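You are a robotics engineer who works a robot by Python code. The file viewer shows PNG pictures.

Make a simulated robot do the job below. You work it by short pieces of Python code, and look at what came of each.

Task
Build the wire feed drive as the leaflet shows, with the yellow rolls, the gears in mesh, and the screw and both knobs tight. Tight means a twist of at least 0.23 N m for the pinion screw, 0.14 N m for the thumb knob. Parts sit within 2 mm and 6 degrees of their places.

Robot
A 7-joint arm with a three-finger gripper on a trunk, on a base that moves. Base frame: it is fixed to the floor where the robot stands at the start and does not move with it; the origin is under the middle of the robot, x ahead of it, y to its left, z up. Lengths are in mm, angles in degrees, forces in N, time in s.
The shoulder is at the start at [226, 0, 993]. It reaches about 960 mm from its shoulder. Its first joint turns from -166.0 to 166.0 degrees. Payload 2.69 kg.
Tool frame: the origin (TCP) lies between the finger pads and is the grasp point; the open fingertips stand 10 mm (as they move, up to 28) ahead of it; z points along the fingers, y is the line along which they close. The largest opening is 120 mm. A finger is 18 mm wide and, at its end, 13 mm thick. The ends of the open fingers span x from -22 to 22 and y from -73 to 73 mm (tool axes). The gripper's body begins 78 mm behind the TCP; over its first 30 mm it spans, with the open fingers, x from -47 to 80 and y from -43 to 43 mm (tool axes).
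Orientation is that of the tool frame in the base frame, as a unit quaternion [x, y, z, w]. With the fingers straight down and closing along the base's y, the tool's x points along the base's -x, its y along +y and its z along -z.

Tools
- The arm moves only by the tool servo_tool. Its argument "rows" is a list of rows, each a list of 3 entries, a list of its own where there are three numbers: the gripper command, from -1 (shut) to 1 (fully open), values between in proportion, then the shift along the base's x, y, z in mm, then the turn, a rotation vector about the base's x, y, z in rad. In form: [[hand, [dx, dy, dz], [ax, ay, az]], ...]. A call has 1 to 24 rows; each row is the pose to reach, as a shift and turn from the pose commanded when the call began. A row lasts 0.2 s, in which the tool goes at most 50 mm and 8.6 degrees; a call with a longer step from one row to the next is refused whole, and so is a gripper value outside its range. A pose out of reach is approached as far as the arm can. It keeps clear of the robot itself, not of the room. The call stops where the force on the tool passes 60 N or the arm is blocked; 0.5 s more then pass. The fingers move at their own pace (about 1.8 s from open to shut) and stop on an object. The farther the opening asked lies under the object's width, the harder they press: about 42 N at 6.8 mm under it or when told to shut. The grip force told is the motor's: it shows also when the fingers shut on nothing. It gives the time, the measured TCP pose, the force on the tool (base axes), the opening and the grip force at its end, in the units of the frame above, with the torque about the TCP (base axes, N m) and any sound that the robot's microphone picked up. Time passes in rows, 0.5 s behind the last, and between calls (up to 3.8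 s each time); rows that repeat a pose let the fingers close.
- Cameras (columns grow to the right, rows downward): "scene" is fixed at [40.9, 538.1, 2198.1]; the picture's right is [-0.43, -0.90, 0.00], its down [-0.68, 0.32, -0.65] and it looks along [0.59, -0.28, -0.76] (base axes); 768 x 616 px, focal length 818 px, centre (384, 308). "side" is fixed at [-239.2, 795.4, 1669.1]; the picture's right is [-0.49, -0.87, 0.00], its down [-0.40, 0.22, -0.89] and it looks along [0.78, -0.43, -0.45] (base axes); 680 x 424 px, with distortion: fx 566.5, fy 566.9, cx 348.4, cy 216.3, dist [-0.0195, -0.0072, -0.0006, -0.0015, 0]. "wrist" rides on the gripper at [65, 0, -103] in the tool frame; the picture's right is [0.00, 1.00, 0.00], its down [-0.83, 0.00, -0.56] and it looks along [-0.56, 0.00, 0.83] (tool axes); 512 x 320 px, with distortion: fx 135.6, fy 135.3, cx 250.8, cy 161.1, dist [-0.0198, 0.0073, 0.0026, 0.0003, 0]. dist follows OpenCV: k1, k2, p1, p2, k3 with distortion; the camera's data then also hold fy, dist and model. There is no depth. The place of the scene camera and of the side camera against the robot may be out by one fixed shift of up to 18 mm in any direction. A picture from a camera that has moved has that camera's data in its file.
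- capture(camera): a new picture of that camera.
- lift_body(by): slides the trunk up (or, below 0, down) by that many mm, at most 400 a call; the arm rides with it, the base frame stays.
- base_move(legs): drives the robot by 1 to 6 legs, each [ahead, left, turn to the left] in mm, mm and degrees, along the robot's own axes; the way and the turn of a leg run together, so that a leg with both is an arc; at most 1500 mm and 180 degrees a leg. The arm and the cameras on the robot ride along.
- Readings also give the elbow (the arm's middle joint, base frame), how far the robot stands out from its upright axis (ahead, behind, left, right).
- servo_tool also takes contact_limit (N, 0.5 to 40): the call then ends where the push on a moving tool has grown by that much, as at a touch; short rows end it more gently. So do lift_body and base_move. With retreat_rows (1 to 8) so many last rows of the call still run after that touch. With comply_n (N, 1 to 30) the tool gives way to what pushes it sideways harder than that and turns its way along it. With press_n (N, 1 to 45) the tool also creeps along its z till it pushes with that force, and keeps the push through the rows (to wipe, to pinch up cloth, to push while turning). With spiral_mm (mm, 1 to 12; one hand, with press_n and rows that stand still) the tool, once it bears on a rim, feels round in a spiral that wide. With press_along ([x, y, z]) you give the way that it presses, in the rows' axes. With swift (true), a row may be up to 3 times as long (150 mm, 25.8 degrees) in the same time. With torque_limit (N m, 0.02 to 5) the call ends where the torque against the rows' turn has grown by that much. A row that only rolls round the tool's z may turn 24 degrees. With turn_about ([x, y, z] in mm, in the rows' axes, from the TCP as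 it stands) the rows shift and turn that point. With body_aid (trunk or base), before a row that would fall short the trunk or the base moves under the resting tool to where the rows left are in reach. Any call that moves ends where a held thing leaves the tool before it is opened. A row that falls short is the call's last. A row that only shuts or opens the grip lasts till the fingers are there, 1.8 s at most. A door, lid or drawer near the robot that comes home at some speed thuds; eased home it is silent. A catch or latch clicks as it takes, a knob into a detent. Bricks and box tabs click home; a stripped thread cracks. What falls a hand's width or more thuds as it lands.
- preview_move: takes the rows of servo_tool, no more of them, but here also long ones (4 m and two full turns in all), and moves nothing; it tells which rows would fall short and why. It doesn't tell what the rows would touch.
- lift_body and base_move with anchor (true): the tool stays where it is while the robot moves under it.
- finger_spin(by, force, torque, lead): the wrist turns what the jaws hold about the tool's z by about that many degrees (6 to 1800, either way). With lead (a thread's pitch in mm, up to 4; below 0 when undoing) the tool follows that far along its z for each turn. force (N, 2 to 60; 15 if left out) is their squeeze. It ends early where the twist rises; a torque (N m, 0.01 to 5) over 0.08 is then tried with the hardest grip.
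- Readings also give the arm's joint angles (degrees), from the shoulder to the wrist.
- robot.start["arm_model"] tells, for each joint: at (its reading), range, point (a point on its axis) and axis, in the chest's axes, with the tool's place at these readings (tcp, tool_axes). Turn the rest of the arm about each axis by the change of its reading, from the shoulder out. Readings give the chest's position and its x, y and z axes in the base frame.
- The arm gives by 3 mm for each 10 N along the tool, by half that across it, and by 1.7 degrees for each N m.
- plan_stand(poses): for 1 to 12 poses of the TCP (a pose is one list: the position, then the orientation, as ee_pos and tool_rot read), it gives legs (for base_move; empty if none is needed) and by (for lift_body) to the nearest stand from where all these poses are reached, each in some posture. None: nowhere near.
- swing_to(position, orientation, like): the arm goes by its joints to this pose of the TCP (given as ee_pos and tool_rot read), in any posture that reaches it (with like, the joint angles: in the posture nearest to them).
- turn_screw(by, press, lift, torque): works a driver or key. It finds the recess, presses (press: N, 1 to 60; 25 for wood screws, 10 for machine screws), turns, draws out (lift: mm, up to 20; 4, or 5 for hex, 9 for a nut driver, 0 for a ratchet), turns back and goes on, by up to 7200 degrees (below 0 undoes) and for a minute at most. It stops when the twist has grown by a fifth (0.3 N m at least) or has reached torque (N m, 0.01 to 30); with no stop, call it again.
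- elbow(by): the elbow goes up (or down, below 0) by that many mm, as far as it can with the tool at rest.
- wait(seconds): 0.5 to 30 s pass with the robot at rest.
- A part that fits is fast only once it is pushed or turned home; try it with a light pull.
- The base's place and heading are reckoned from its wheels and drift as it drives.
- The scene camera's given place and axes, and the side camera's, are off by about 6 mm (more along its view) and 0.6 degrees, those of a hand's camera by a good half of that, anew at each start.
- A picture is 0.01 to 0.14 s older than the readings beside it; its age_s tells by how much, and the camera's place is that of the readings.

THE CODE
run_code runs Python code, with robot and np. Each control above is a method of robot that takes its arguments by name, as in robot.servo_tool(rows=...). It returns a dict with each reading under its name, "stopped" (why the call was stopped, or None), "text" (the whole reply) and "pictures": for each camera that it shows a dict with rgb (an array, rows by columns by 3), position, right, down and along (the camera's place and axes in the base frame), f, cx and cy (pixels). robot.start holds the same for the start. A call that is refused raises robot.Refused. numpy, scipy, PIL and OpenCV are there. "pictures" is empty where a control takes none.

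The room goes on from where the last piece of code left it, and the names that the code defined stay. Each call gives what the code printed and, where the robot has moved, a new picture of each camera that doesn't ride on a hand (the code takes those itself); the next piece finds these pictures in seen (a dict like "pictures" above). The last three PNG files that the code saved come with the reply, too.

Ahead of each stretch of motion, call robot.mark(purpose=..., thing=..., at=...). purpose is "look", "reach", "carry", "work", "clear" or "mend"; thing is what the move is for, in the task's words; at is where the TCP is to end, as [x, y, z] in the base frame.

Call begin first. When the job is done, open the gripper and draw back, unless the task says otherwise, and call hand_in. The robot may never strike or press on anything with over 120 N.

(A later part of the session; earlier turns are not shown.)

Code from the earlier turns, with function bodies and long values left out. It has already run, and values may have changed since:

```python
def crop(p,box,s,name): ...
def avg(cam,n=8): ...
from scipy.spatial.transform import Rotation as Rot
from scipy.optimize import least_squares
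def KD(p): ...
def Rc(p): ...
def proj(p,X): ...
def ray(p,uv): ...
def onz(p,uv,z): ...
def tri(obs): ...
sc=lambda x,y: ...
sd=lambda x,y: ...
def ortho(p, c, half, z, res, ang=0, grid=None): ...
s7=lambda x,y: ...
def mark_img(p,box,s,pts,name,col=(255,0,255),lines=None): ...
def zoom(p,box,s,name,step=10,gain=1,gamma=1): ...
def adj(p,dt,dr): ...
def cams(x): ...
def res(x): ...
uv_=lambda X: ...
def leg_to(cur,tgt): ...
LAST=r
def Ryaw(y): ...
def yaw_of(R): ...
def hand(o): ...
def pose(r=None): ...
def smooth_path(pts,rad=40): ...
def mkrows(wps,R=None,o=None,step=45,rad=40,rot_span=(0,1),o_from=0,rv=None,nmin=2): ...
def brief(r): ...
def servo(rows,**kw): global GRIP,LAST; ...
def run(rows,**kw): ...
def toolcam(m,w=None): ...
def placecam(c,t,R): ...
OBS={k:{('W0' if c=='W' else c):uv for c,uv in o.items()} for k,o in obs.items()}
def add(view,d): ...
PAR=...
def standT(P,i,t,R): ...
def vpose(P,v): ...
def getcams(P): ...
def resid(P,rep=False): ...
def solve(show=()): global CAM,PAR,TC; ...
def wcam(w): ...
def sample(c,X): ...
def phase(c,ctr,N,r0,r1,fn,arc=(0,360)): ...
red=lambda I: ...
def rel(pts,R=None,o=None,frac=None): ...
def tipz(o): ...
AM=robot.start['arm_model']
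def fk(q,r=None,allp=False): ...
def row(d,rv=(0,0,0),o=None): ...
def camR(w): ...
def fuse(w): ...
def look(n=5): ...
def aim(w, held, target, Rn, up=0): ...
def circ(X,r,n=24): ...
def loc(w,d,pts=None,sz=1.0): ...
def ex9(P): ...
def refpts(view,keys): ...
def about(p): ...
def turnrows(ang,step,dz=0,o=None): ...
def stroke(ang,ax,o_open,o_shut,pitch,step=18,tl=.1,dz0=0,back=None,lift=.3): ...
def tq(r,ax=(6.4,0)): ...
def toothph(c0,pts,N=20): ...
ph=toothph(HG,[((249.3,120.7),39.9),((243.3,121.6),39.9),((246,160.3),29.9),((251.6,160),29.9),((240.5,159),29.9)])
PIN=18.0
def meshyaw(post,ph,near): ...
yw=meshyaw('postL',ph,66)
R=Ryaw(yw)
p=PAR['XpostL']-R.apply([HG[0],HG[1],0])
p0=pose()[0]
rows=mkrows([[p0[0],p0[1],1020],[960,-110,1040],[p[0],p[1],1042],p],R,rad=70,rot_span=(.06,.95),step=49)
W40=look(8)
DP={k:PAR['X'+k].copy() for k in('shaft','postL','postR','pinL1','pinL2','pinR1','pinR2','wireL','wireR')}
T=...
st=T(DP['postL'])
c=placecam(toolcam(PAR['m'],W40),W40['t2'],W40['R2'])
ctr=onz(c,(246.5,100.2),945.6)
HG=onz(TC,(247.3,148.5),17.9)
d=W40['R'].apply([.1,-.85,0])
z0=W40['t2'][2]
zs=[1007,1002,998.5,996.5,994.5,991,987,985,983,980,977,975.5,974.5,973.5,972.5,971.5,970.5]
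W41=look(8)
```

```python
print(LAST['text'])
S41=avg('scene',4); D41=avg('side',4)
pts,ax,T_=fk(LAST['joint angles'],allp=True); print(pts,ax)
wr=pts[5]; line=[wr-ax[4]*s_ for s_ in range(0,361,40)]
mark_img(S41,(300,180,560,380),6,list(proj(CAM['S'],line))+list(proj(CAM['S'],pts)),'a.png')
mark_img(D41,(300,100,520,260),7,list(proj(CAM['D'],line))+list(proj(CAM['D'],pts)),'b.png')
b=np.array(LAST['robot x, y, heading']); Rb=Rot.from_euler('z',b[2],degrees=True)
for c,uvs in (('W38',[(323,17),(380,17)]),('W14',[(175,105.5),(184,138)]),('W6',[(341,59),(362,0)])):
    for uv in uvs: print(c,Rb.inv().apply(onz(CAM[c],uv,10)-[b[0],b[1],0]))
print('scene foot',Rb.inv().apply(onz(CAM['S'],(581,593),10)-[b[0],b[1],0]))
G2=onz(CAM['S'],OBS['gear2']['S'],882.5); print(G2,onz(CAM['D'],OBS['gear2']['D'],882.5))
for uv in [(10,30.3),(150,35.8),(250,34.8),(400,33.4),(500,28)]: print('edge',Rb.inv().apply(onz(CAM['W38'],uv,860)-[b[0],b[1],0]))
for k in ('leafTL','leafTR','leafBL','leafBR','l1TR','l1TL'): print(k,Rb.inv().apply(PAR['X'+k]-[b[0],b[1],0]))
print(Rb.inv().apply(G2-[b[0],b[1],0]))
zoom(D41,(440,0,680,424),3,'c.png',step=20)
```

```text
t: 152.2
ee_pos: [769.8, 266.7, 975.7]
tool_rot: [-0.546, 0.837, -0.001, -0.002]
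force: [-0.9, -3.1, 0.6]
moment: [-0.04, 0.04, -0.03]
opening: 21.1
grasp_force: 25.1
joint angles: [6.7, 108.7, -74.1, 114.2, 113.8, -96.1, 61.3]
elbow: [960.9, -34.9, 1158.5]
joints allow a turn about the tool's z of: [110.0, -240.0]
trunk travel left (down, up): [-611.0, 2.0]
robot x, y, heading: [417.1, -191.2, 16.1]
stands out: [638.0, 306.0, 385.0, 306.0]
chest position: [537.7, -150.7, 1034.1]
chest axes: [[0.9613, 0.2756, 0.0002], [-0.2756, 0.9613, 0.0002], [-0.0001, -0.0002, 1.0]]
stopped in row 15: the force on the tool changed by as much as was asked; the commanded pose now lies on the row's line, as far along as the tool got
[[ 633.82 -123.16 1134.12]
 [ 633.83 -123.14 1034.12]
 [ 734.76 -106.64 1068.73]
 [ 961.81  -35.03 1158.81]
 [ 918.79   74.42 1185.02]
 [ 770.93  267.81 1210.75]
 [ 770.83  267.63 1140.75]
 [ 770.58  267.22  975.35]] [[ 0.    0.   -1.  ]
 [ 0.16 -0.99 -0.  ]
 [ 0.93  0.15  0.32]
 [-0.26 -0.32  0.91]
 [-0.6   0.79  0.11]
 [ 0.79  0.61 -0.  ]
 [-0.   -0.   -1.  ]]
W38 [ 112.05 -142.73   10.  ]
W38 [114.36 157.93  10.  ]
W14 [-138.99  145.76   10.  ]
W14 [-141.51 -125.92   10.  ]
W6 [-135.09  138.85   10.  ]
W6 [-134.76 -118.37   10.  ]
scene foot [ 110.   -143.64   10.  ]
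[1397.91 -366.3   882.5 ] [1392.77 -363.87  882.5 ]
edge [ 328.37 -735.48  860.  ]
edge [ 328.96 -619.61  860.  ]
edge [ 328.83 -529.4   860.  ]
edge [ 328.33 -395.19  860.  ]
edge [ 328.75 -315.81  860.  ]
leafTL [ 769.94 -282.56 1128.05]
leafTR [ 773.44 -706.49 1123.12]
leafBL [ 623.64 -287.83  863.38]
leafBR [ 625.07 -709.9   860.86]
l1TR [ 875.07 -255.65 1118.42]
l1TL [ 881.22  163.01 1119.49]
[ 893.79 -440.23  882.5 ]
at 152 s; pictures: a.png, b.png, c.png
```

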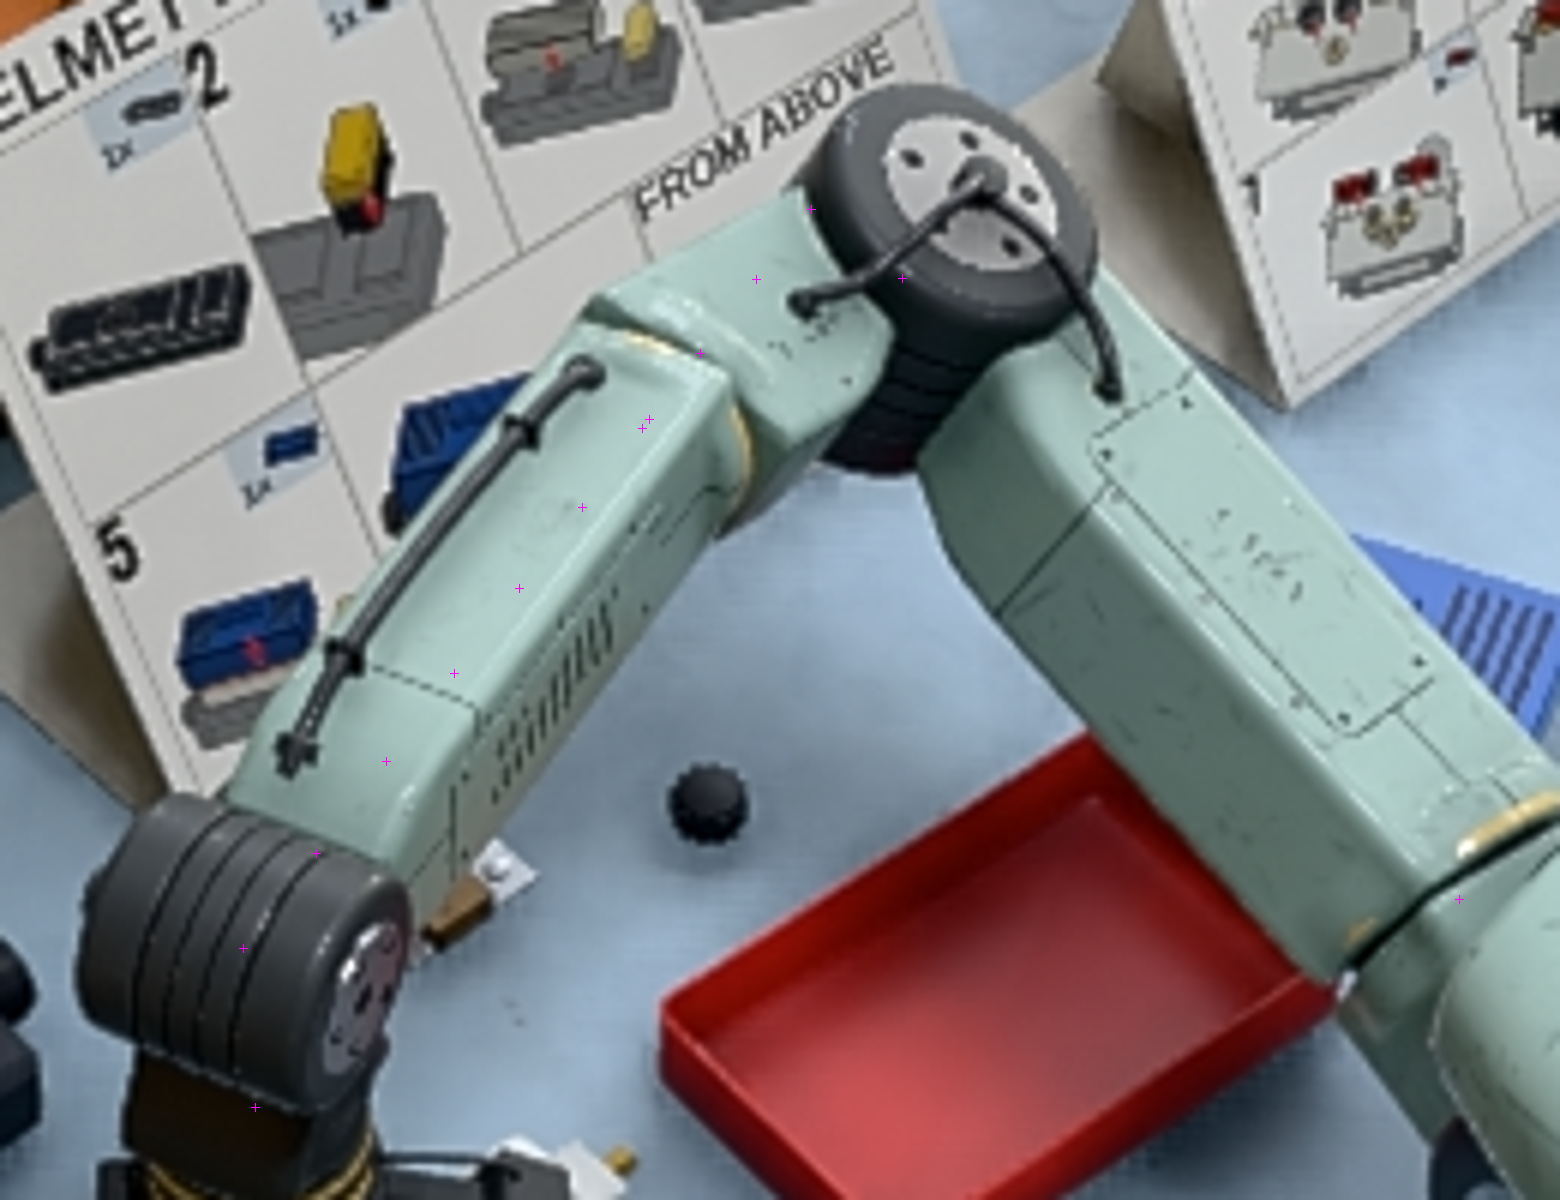

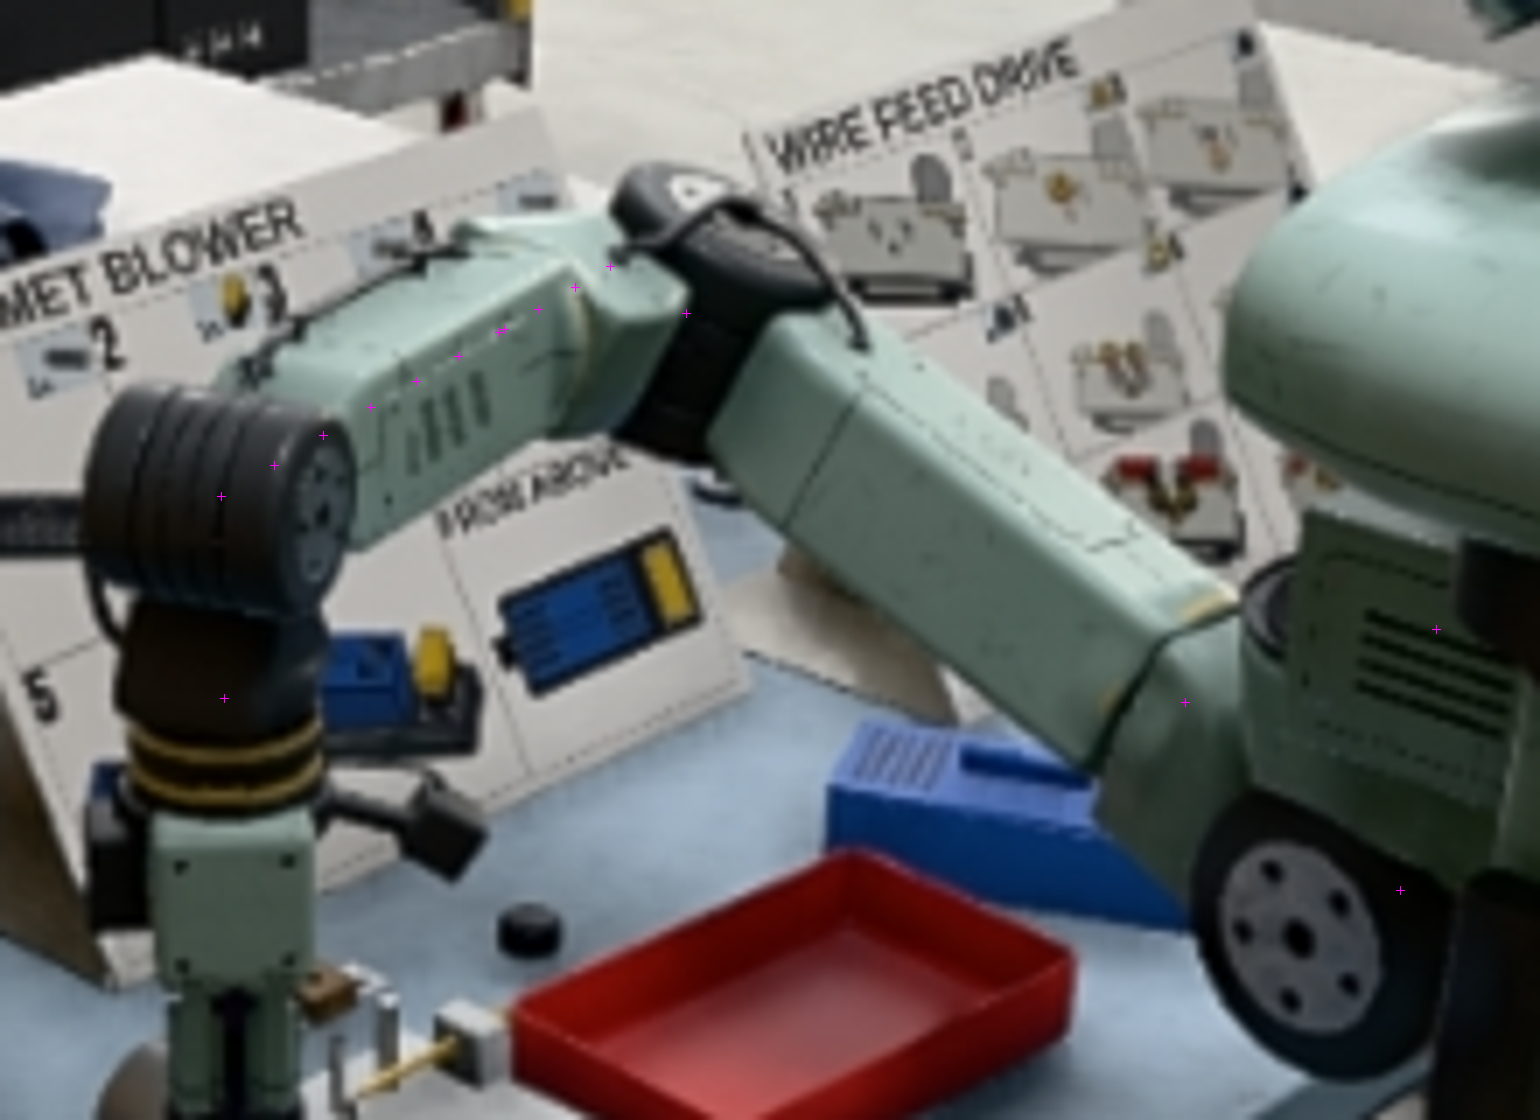

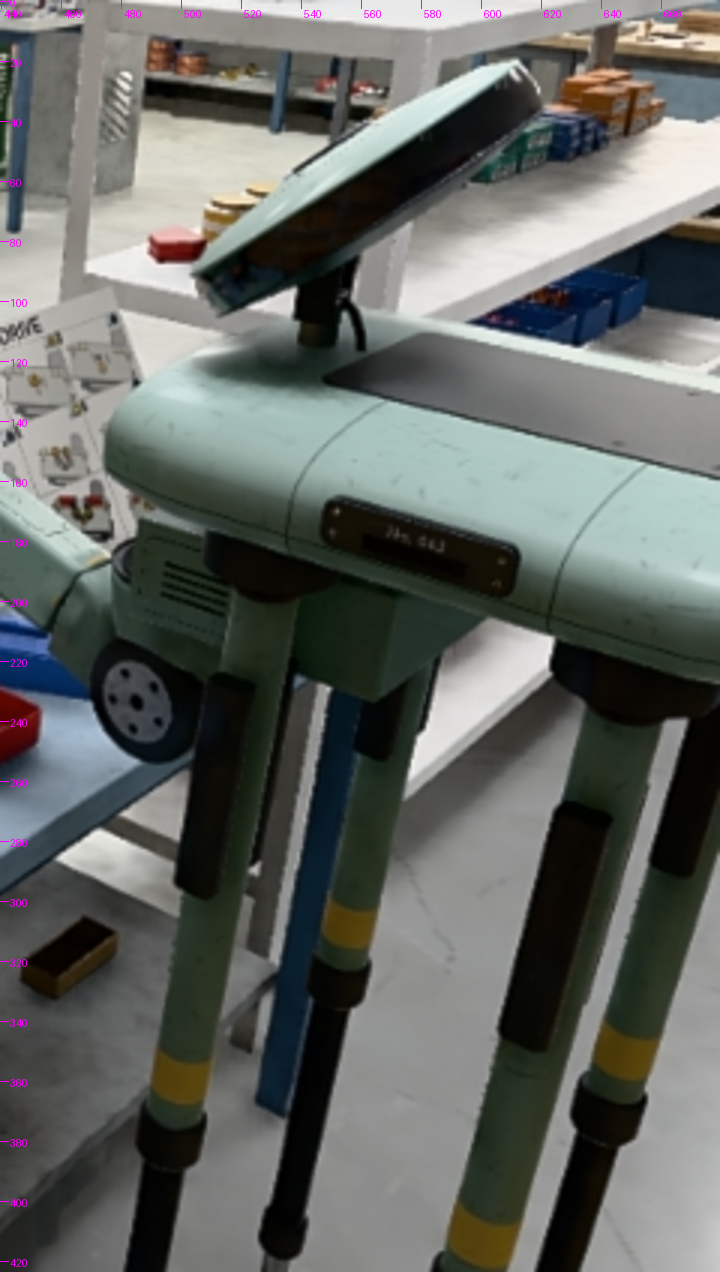

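```python
from scipy.optimize import minimize
B0=b.copy(); toB=lambda X:Rb.inv().apply(np.asarray(X)-[B0[0],B0[1],0]); fromB=lambda X:Rb.apply(X)+[B0[0],B0[1],0]
E2=(toB(PAR['XleafTL']),toB(PAR['XleafTR'])); E1=(toB(PAR['Xl1TL']),toB(PAR['Xl1TR'])); GB=toB(G2)
def segd(a,b,c,d,n=60):
    P=a+np.linspace(0,1,n)[:,None]*(b-a); t=np.clip((P-c)@(d-c)/((d-c)@(d-c)),0,1); return np.linalg.norm(P-(c+t[:,None]*(d-c)),axis=1).min()
def fkB(q,adv,lat,cz=1035): return fk(q,{'chest axes':np.eye(3),'chest position':[126+adv,lat,cz]},True)
def clr(pts,ax):
    a,b=pts[5],pts[5]-ax[4]*360; e=(E2[0]-E2[1]); n=np.cross(b-a,e); n/=np.linalg.norm(n); n*=np.sign(n[2]); return (a-E2[0])@n
rng=np.array(AM['range'])
def best(adv,lat,maxtilt,q0=None):
    def parts(q): pts,ax,T=fkB(q,adv,lat); return pts,ax,T
    cons=[{'type':'eq','fun':lambda q:(parts(q)[0][7]+parts(q)[2][2]*23-[GB[0],GB[1],879.5])/10}]
    if maxtilt: cons.append({'type':'ineq','fun':lambda q:(-parts(q)[2][2,2]-np.cos(np.radians(maxtilt)))*100})
    else: cons.append({'type':'eq','fun':lambda q:parts(q)[2][2,:2]*30})
    s=minimize(lambda q:-clr(*parts(q)[:2])/10,q0 if q0 is not None else [20,118,-130,60,130,-80,0],constraints=cons,bounds=[tuple(x) for x in rng],method='SLSQP',options={'maxiter':150})
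    pts,ax,T=parts(s.x); return s.x,clr(pts,ax),T[2],pts[3],s.success
for adv in (15,50,80,120):
    for lat,mt in ((-440,0),(-340,0),(-240,0),(-440,15),(-440,30)):
        print(adv,lat,mt,*best(adv,lat,mt))
```

```text
15 -440 0 [  17.21  124.   -143.78   59.21  149.23  -73.24    0.  ] 47.850705795122735 [ 0.  0. -1.] [ 547.52 -513.09 1212.7 ] True
15 -340 0 [  23.78  123.28 -147.     56.18  151.71  -73.92   -0.  ] 45.342338464372 [-0. -0. -1.] [ 539.08 -450.27 1207.81] True
15 -240 0 [  29.46  118.33 -147.     45.9   150.7   -78.47    0.  ] 35.95645255540491 [-0. -0. -1.] [ 538.67 -386.   1179.75] True
15 -440 15 [  15.29  124.   -147.     57.63  151.72  -74.22    0.  ] 48.738481340335724 [-0.02 -0.01 -1.  ] [ 549.98 -504.51 1211.76] True
15 -440 30 [  15.29  124.   -147.     57.63  151.72  -74.22    0.  ] 48.738481340335724 [-0.02 -0.01 -1.  ] [ 549.98 -504.51 1211.76] True
50 -440 0 [  28.2   124.   -126.92   71.26  136.14  -73.02   -0.  ] 50.37506356434093 [ 0. -0. -1.] [ 562.87 -561.73 1218.74] True
50 -340 0 [  35.28  124.   -129.8    68.69  138.26  -73.07   -0.  ] 47.94331277945947 [ 0.  0. -1.] [ 545.69 -497.5  1217.58] True
50 -240 0 [  36.5   124.   -141.44   60.49  147.33  -73.22   -0.  ] 46.55817053847634 [ 0.  0. -1.] [ 541.48 -409.   1213.43] True
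50 -440 15 [  15.23  124.   -147.     58.15  153.01  -81.26    0.  ] 57.44424851208598 [-0.15 -0.01 -0.99] [ 585.05 -504.16 1211.76] True
50 -440 30 [  15.23  124.   -147.     58.15  153.01  -81.26    0.  ] 57.44424851208598 [-0.15 -0.01 -0.99] [ 585.05 -504.16 1211.76] True
80 -440 0 [  34.98  124.   -118.66   80.04  130.42  -72.84   -0.  ] 52.58453475295621 [ 0. -0. -1.] [ 576.11 -591.11 1222.29] True
80 -340 0 [  42.85  124.   -120.71   77.67  131.77  -72.89   -0.  ] 49.29486526263014 [-0. -0. -1.] [ 552.9  -527.56 1221.38] True
80 -240 0 [  46.18  124.   -128.01   70.26  136.93  -73.04   -0.01] 47.11563923955163 [ 0. -0. -1.] [ 541.2  -444.83 1218.3 ] True
80 -440 15 [  15.22  124.   -147.     59.23  153.82  -86.64    0.  ] 63.55550084958571 [-0.26 -0.03 -0.97] [ 615.07 -504.09 1211.76] True
80 -440 30 [  15.22  124.   -147.     59.23  153.82  -86.64    0.  ] 63.55550084958571 [-0.26 -0.03 -0.97] [ 615.07 -504.09 1211.76] True
120 -440 0 [  42.46  124.   -110.85   90.4   125.72  -72.6    -0.  ] 55.68154922177374 [ 0.  0. -1.] [ 593.68 -621.87 1225.92] True
120 -340 0 [  51.21  124.   -112.42   88.16  126.6   -72.66   -0.01] 51.16623485062198 [ 0.  0. -1.] [ 563.17 -558.05 1225.17] True
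120 -240 0 [  55.96  124.   -117.63   81.29  129.76  -72.81   -0.01] 48.09802574960549 [-0. -0. -1.] [ 544.18 -477.37 1222.75] True
120 -440 15 [  27.59  124.   -127.26   72.9   140.14  -86.04   -0.  ] 68.49078357358209 [-0.26 -0.04 -0.97] [ 634.17 -558.85 1218.6 ] True
120 -440 30 [  15.15  124.   -147.     61.54  154.42  -93.02    0.  ] 71.26873740846784 [-0.39 -0.05 -0.92] [ 655.14 -503.74 1211.76] True
at 152 s; pictures: none, as the robot has not moved
```

```python
def Rtilt(tilt,yaw=90): return Rb*Rot.from_euler('y',-tilt,degrees=True)*Ryaw(yaw)
robot.mark(purpose='clear',thing='gear',at=[769,267,1030])
r=servo([row([0,0,0],o=28)])
p0=pose()[0]; pA=fromB([864,0,1222])
rows=mkrows([[p0[0],p0[1],1050],pA],Rtilt(60),o=32,o_from=.15,rad=40,rot_span=(.12,1),step=49)
print(len(rows),robot.preview_move(rows=rows)['text'])
```

```text
t 152.7 pos [770.9, 268.4, 976.1] yaw 66.2 tilt [-0.03 -0.16] F [0.2, -0.3, 0.2] M [0.0, 0.02, 0.01] open 27.5 gf 0.0 
   q [6.8, 108.6, -74.1, 114.0, 113.7, -96.2, 61.0] elbow [958.8, -35.9, 1158.7] stopped: None
   >> mean force: [-0.45, -1.11, 0.19]
   >> joints allow a turn about the tool's z of: [110.0, -240.0]
14 every row is in reach
at 153 s; pictures: scene, side
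```

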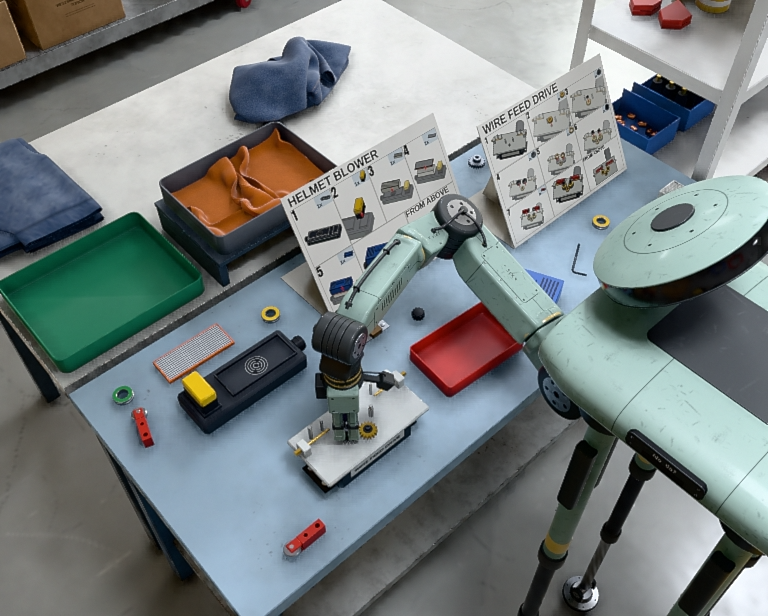

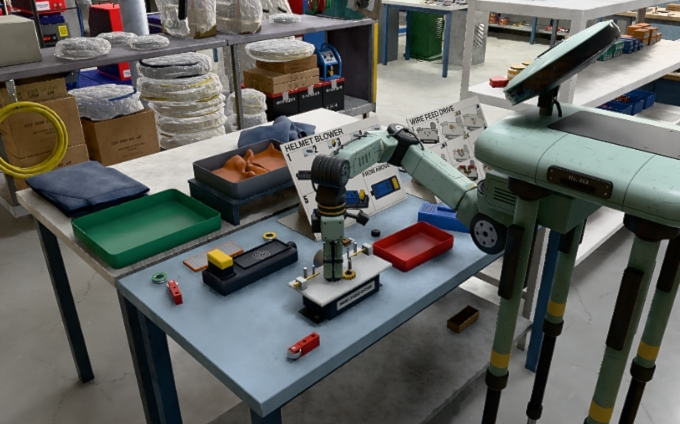

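```python
robot.mark(purpose='reach',thing='second gear',at=[1398,-366,902.5])
r=run(rows)
W42=look(4); zoom(W42,(0,0,512,320),3,'a.png',step=50)
print(toB(r['ee_pos']),toB(r['elbow']),r['stands out'])
if not r['stopped'] and r['ee_pos'][2]>1200 and toB(r['elbow'])[0]<640:
    r=robot.base_move(legs=[[35,-420,0]],contact_limit=10); LAST=r; print(r['text'])
W43=look(4); zoom(W43,(0,0,512,320),3,'b.png',step=50)
```

```text
t 156.0 pos [1246.3, 45.8, 1220.5] yaw 106.2 tilt [47.74 13.6 ] F [-0.4, 0.6, -0.9] M [-0.02, -0.01, -0.01] open 31.3 gf 0.0 
   q [50.3, 104.8, -56.0, 97.4, 64.1, -81.4, -42.3] elbow [932.7, -291.8, 1148.9] stopped: None
   >> joints allow a turn about the tool's z of: [310.0, -130.0]
look: tcp [1246.27   46.81 1220.84] yaw 105.87 tilt [47.72 13.75]
[ 862.4    -2.24 1220.5 ] [ 467.48 -239.64 1148.9 ] [901.0, 306.0, 306.0, 319.0]
t: 164.8
ee_pos: [1396.5, -345.3, 1221.4]
tool_rot: [0.69, -0.521, 0.302, -0.401]
force: [0.1, -0.1, 0.6]
moment: [0.01, 0.03, 0.02]
opening: 31.3
grasp_force: 0.1
joint angles: [50.3, 104.7, -56.1, 97.4, 64.0, -81.2, -42.3]
elbow: [1082.5, -686.4, 1146.8]
trunk travel left (down, up): [-612.0, 1.0]
robot x, y, heading: [566.6, -580.2, 16.0]
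stands out: [902.0, 306.0, 306.0, 319.0]
chest position: [687.4, -543.1, 1034.7]
chest axes: [[0.961, 0.2766, -0.0001], [-0.2766, 0.961, 0.0], [0.0001, 0.0, 1.0]]
look: tcp [1396.74 -344.68 1221.22] yaw 105.84 tilt [47.78 13.83]
at 165 s; pictures: scene, side, a.png, b.png
```

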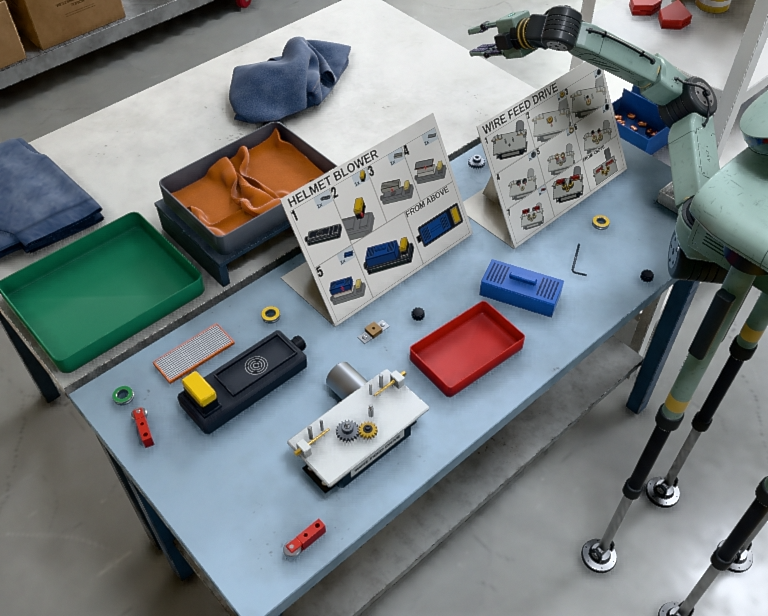

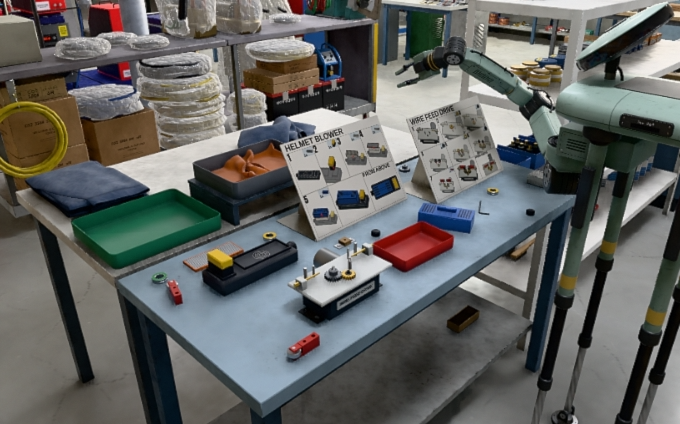

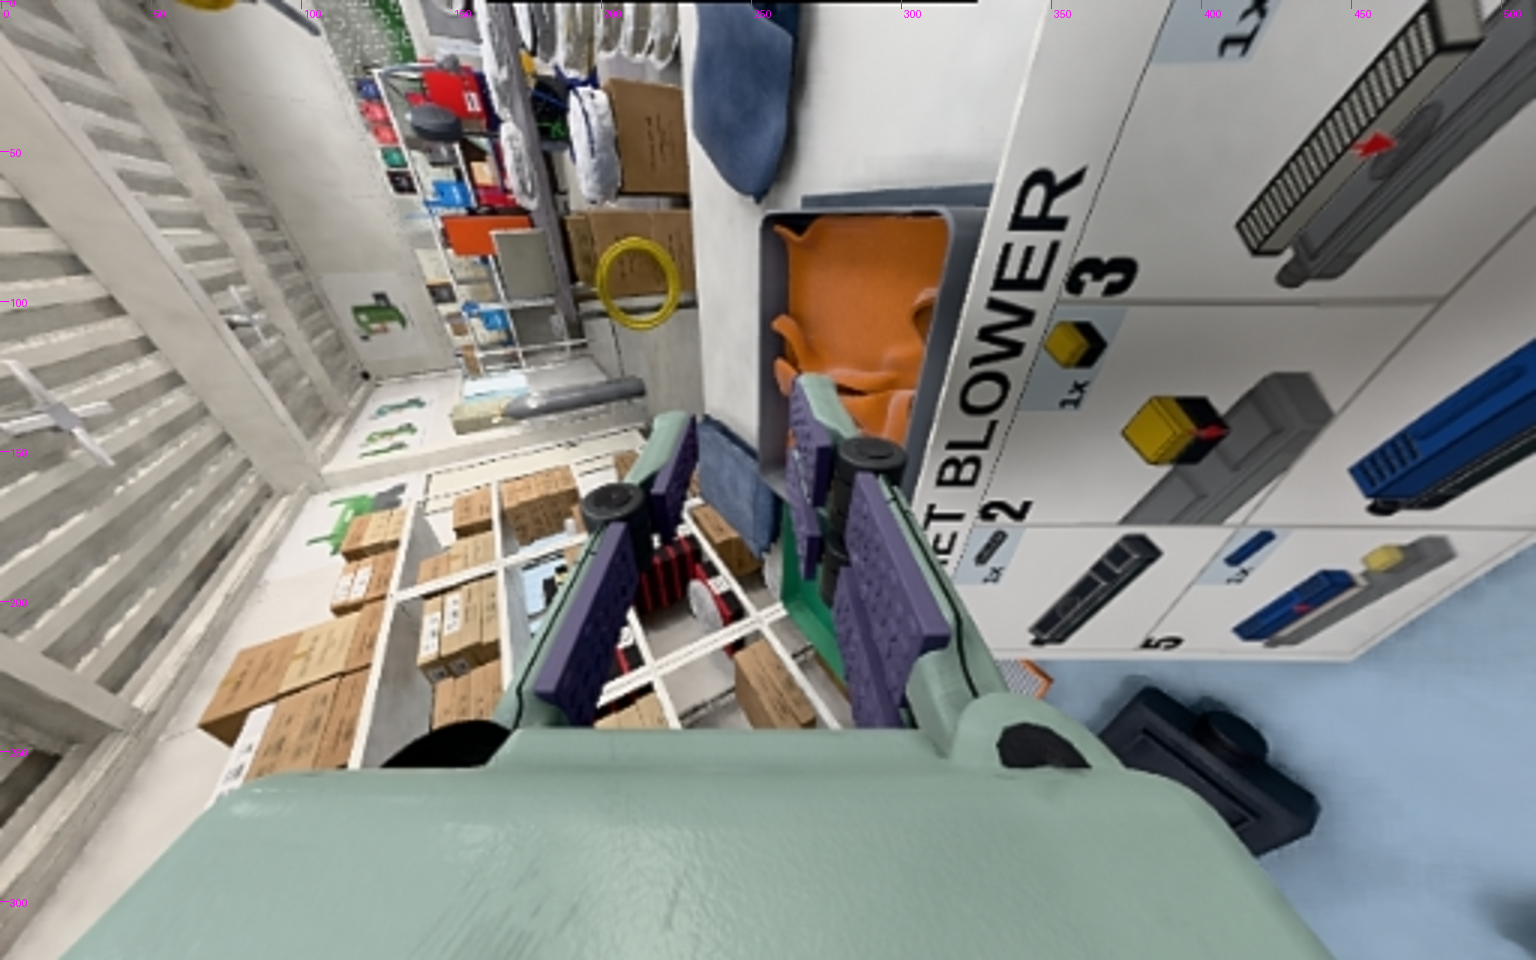

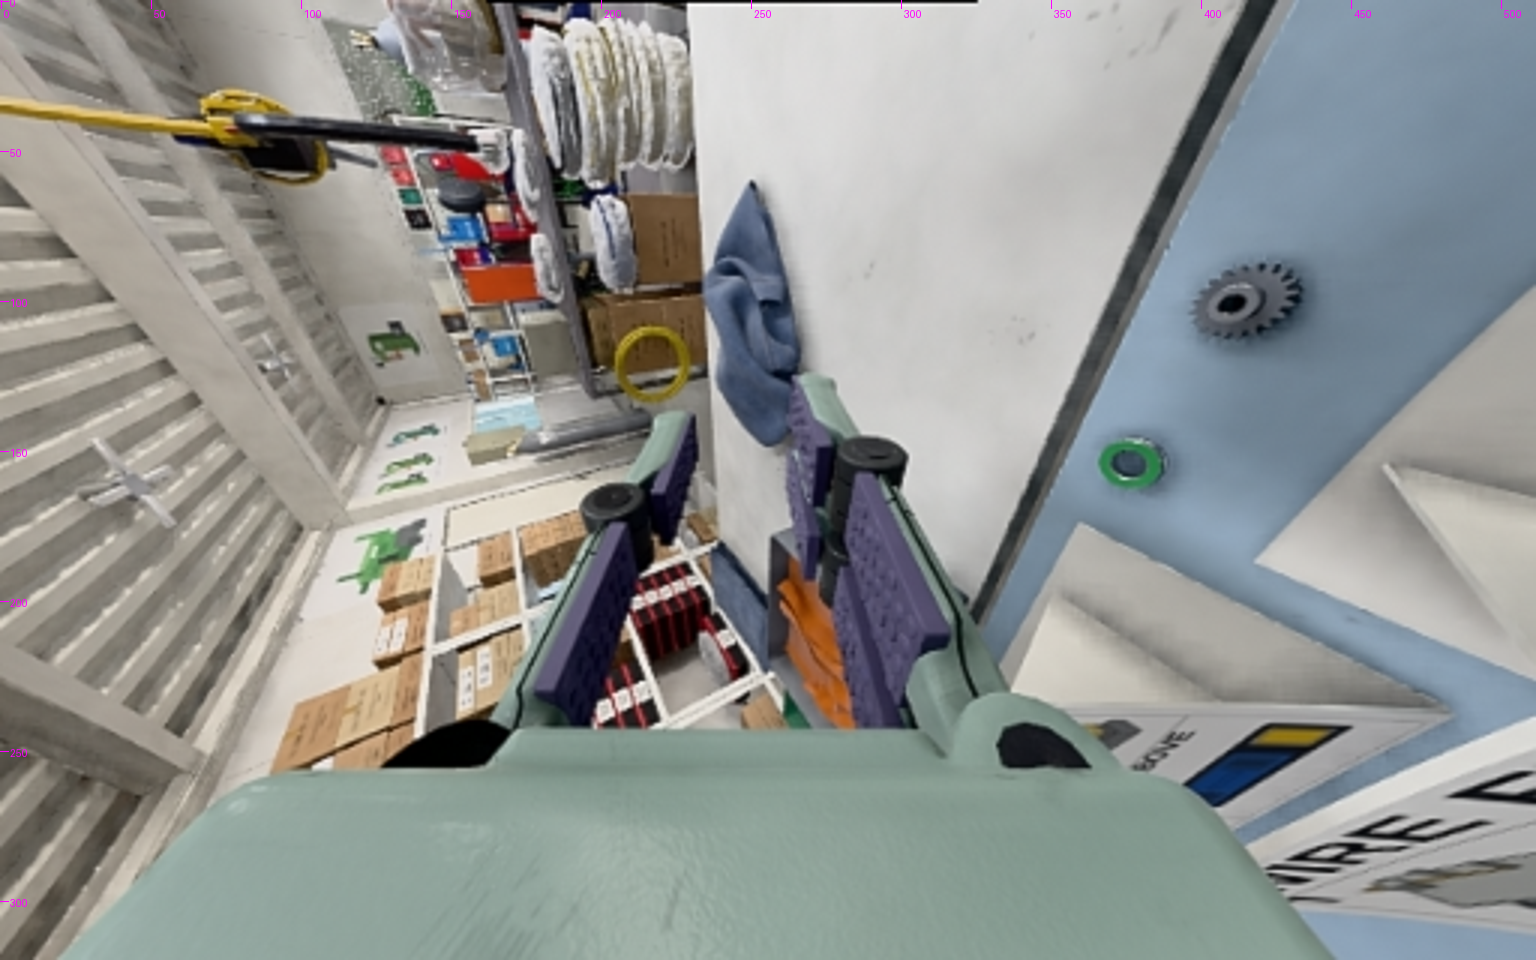

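```python
c=wcam(W43); print(toB(onz(c,(410.8,100.6),882.5)),GB)
print('base corner',toB(onz(c,(418,186.7),862)),'strut',toB(onz(c,(461,154),863)),'green',toB(onz(c,(376.5,154),872)))
def wristrows(W,tl,n,o=None,yaw=90):
    from scipy.interpolate import PchipInterpolator as PI
    W=np.array(W,float); tl=np.array(tl,float); s=np.r_[0,np.cumsum(np.hypot(np.linalg.norm(np.diff(W,axis=0),axis=1),4*np.diff(tl)))]
    p0,R0=pose(); rows=[];cl=[]
    for f in np.linspace(0,1,n+1)[1:]:
        w=PI(s,W)(f*s[-1]); R=Rtilt(float(PI(s,tl)(f*s[-1])),yaw); p=fromB(w)+R.apply([0,0,235.4])
        rows.append(row(p-p0,(R*R0.inv()).as_rotvec(),o=o)); cl.append(round(segd(w,toB(p+R.apply([0,0,42])),*E2)))
    print('hand axis to edge',cl); return rows
w0=toB(pose()[0]-pose()[1].apply([0,0,235.4])); print(w0)
rows=wristrows([w0,[800,-432,1325],[878,-440,1280],[894,-440,1240]],[60,36,12,0],10)
print(robot.preview_move(rows=rows)['text'])
zoom(W43,(340,60,512,320),4,'a.png')
```

```text
[ 894.82 -441.17  882.5 ] [ 893.79 -440.23  882.5 ]
base corner [ 813.7  -283.84  862.  ] strut [ 804.86 -368.48  863.  ] green [ 900.19 -321.65  872.  ]
[ 693.82 -419.16 1338.1 ]
hand axis to edge [143, 141, 140, 140, 140, 141, 140, 137, 130, 123]
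every row is in reach
at 165 s; pictures: scene, side, a.png
```

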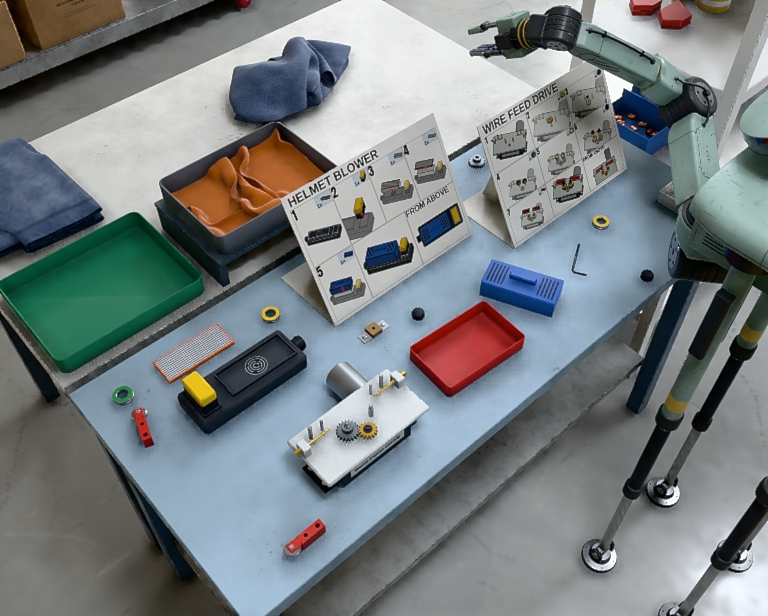

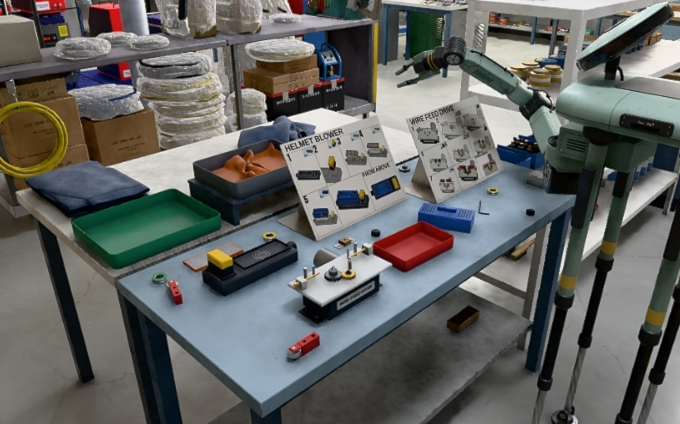

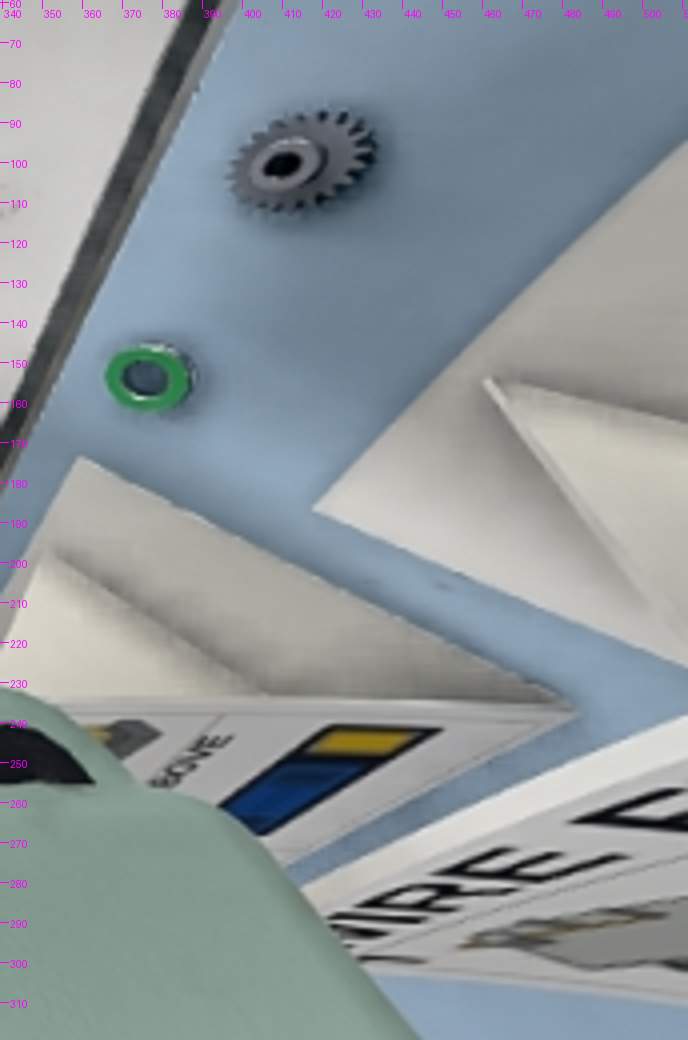

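```python
r=run(rows)
def armclr(q=None):
    pts,ax,T=fk(LAST['joint angles'] if q is None else q,allp=True); return segd(toB(pts[5]),toB(pts[5]-ax[4]*360),*E2,n=200)
print('forearm axis to edge',armclr())
W44=look(6); zoom(W44,(0,0,512,320),3,'a.png',step=50)
S44=avg('scene',3); D44=avg('side',3)
```

```text
t 167.2 pos [1398.3, -364.5, 1004.5] yaw 106.1 tilt [0.07 0.09] F [0.0, -0.2, -0.1] M [0.01, 0.0, 0.02] open 31.3 gf 0.2 
   q [31.9, 103.6, -77.7, 57.4, 95.4, -107.5, -62.3] elbow [1126.7, -579.3, 1129.1] stopped: None
   >> joints allow a turn about the tool's z of: [230.0, -110.0]
forearm axis to edge 65.94000599908718
look: tcp [1398.36 -364.92 1004.9 ] yaw 106.24 tilt [-0.02  0.27]
at 167 s; pictures: scene, side, a.png
```

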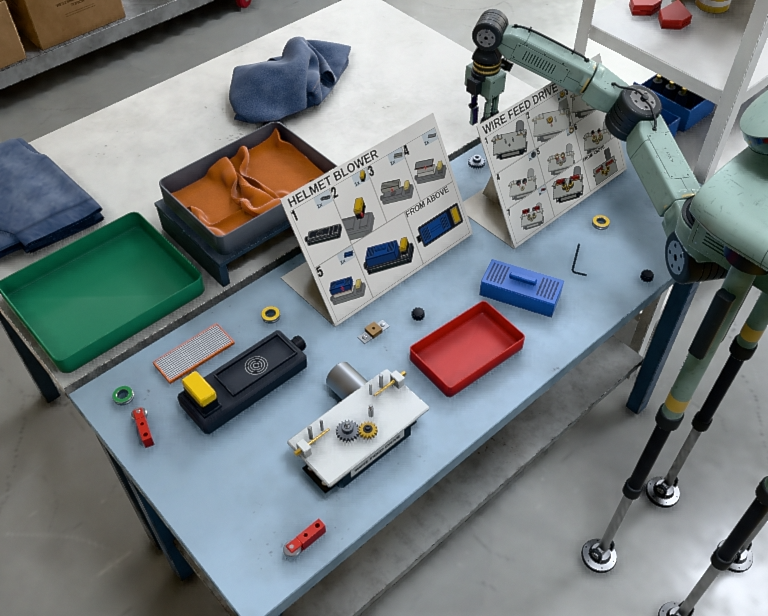

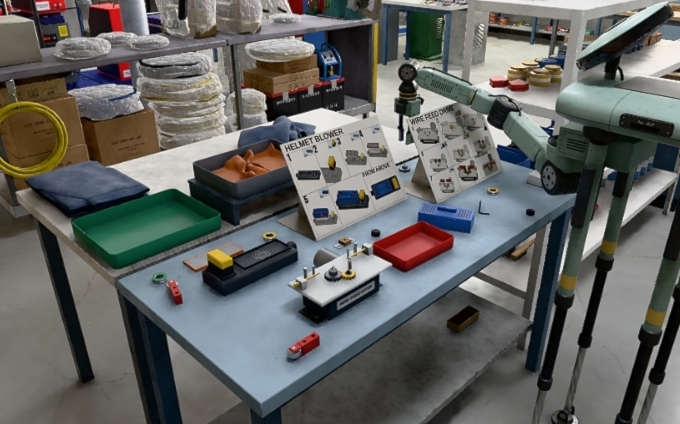

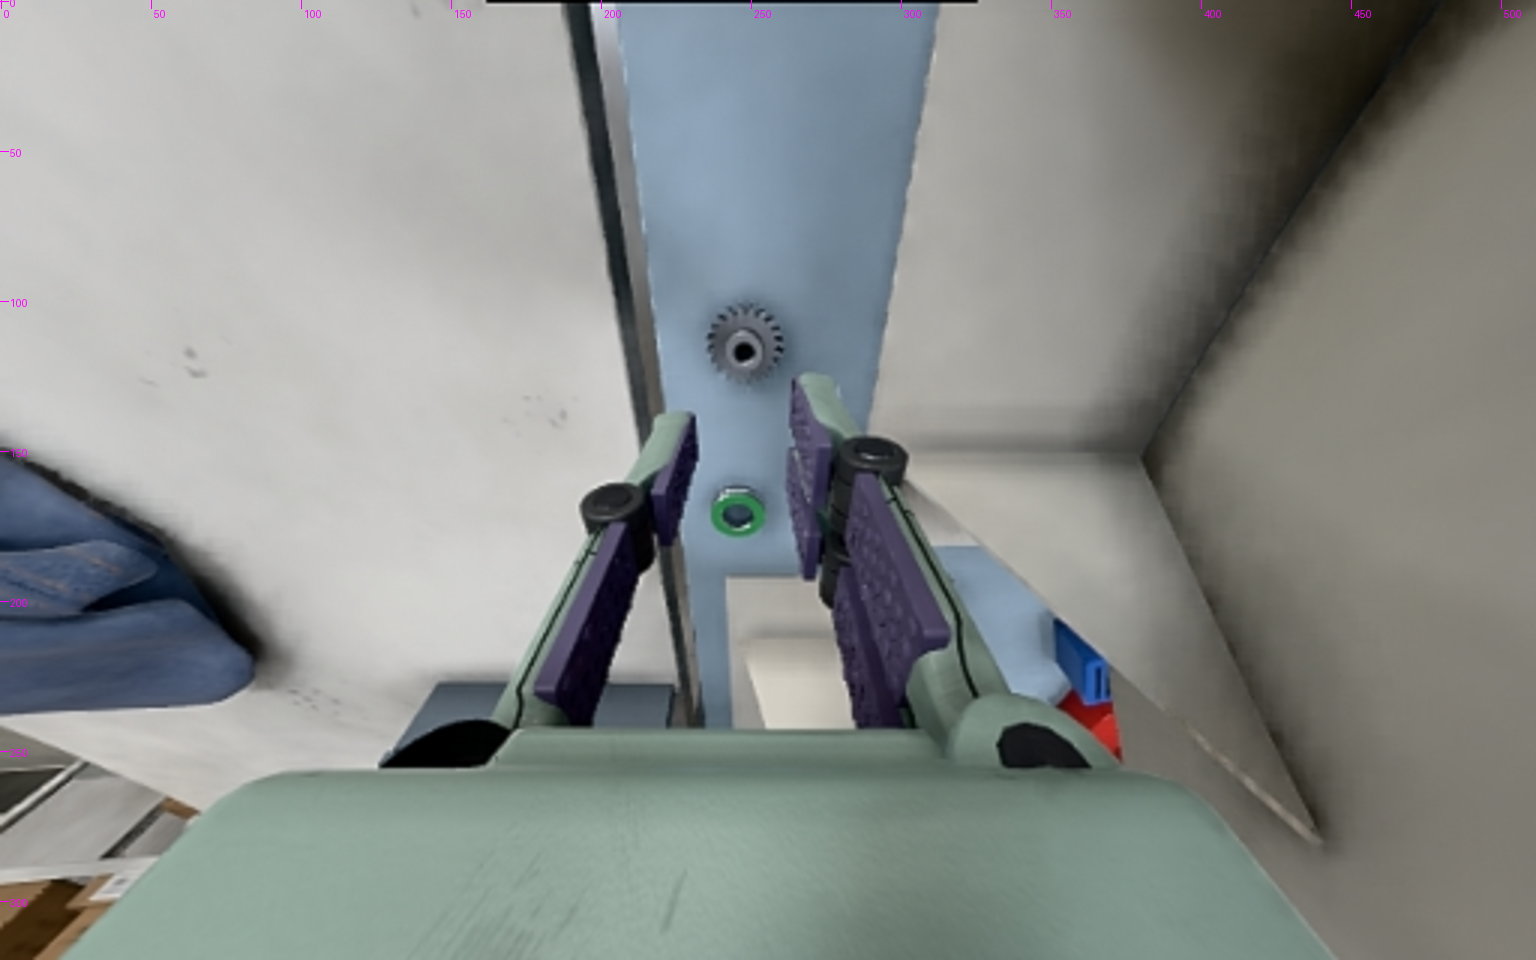

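```python
g2=onz(wcam(W44),(247.8,116.9),882.5); print(g2,onz(TC,(247.8,116.9),W44['tcp'][2]-882.5))
OFF=pose()[0]-fk(LAST['joint angles'])[0]; print('fk off',OFF)
def ik(p,R,q2,q0):
    Rm=R.as_matrix()
    def f(q):
        t,T=fk(q); return np.r_[t+OFF-p,np.degrees(Rot.from_matrix(T.T@Rm.T).as_rotvec())*4,(q[1]-q2)*3]
    s=least_squares(f,q0); return s.x,s.cost
R=Ryaw(106.1); q0=np.array(LAST['joint angles'])
for z in (1004.5,930,902.5):
    for q2 in (124,122,118):
        q,cst=ik(np.r_[g2[:2],z],R,q2,[25,122,-130,65,138,-75,-50]); print(z,q,round(cst,3),round(armclr(q),1))
qa,_=ik(np.r_[g2[:2],930],R,123.5,[25,122,-130,65,138,-75,-50])
for f in np.linspace(0,1,6):
    q=q0+(qa-q0)*f; t,T=fk(q); print(toB(t),T[2],round(armclr(q),1))
zoom(W44,(228,95,268,135),16,'a.png',step=5)
pts,ax,T_=fk(LAST['joint angles'],allp=True); line=[pts[5]-ax[4]*s_ for s_ in range(0,361,40)]
mark_img(S44,(455,0,675,150),7,proj(CAM['S'],line),'b.png',lines=[proj(CAM['S'],[PAR['XleafTL'],PAR['XleafTR']])])
mark_img(D44,(385,50,545,170),9,proj(CAM['D'],line),'c.png',lines=[proj(CAM['D'],[PAR['XleafTL'],PAR['XleafTR']])])
```

```text
[1400.03 -366.74  882.5 ] [  2.77  -0.97 122.4 ]
fk off [-0.36  0.63  0.6 ]
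1004.5 [  28.84  124.   -118.     57.07  132.94  -88.7   -71.05] 0.0 116.5
1004.5 [  29.98  122.   -113.3    57.07  128.85  -90.37  -69.59] 0.0 112.8
1004.5 [  31.57  118.   -104.71   57.07  121.15  -93.84  -67.17] 0.0 104.4
930 [  27.65  124.   -128.54   64.21  138.33  -77.19  -71.45] 0.0 67.0
930 [  29.38  122.   -123.65   64.21  134.    -78.9   -69.63] 0.0 63.7
930 [  31.98  118.   -115.03   64.21  126.19  -82.41  -66.64] 0.0 56.6
902.5 [  26.05  124.   -133.64   65.93  141.12  -72.89  -72.36] 0.0 49.2
902.5 [  28.12  122.   -128.42   65.93  136.45  -74.63  -70.28] 0.0 45.9
902.5 [  31.23  118.   -119.42   65.93  128.23  -78.19  -66.94] 0.0 38.9
[ 894.82 -439.31 1003.9 ] [-0.  0. -1.] 65.9
[ 895.63 -420.27  987.61] [-0.   -0.01 -1.  ] 67.9
[ 894.94 -410.88  969.76] [-0.01 -0.02 -1.  ] 67.8
[ 894.07 -411.46  952.67] [-0.02 -0.02 -1.  ] 66.7
[ 894.14 -421.92  938.56] [-0.02 -0.01 -1.  ] 65.7
[ 895.86 -441.94  929.4 ] [ 0.  0. -1.] 66.2
at 167 s; pictures: a.png, b.png, c.png
```

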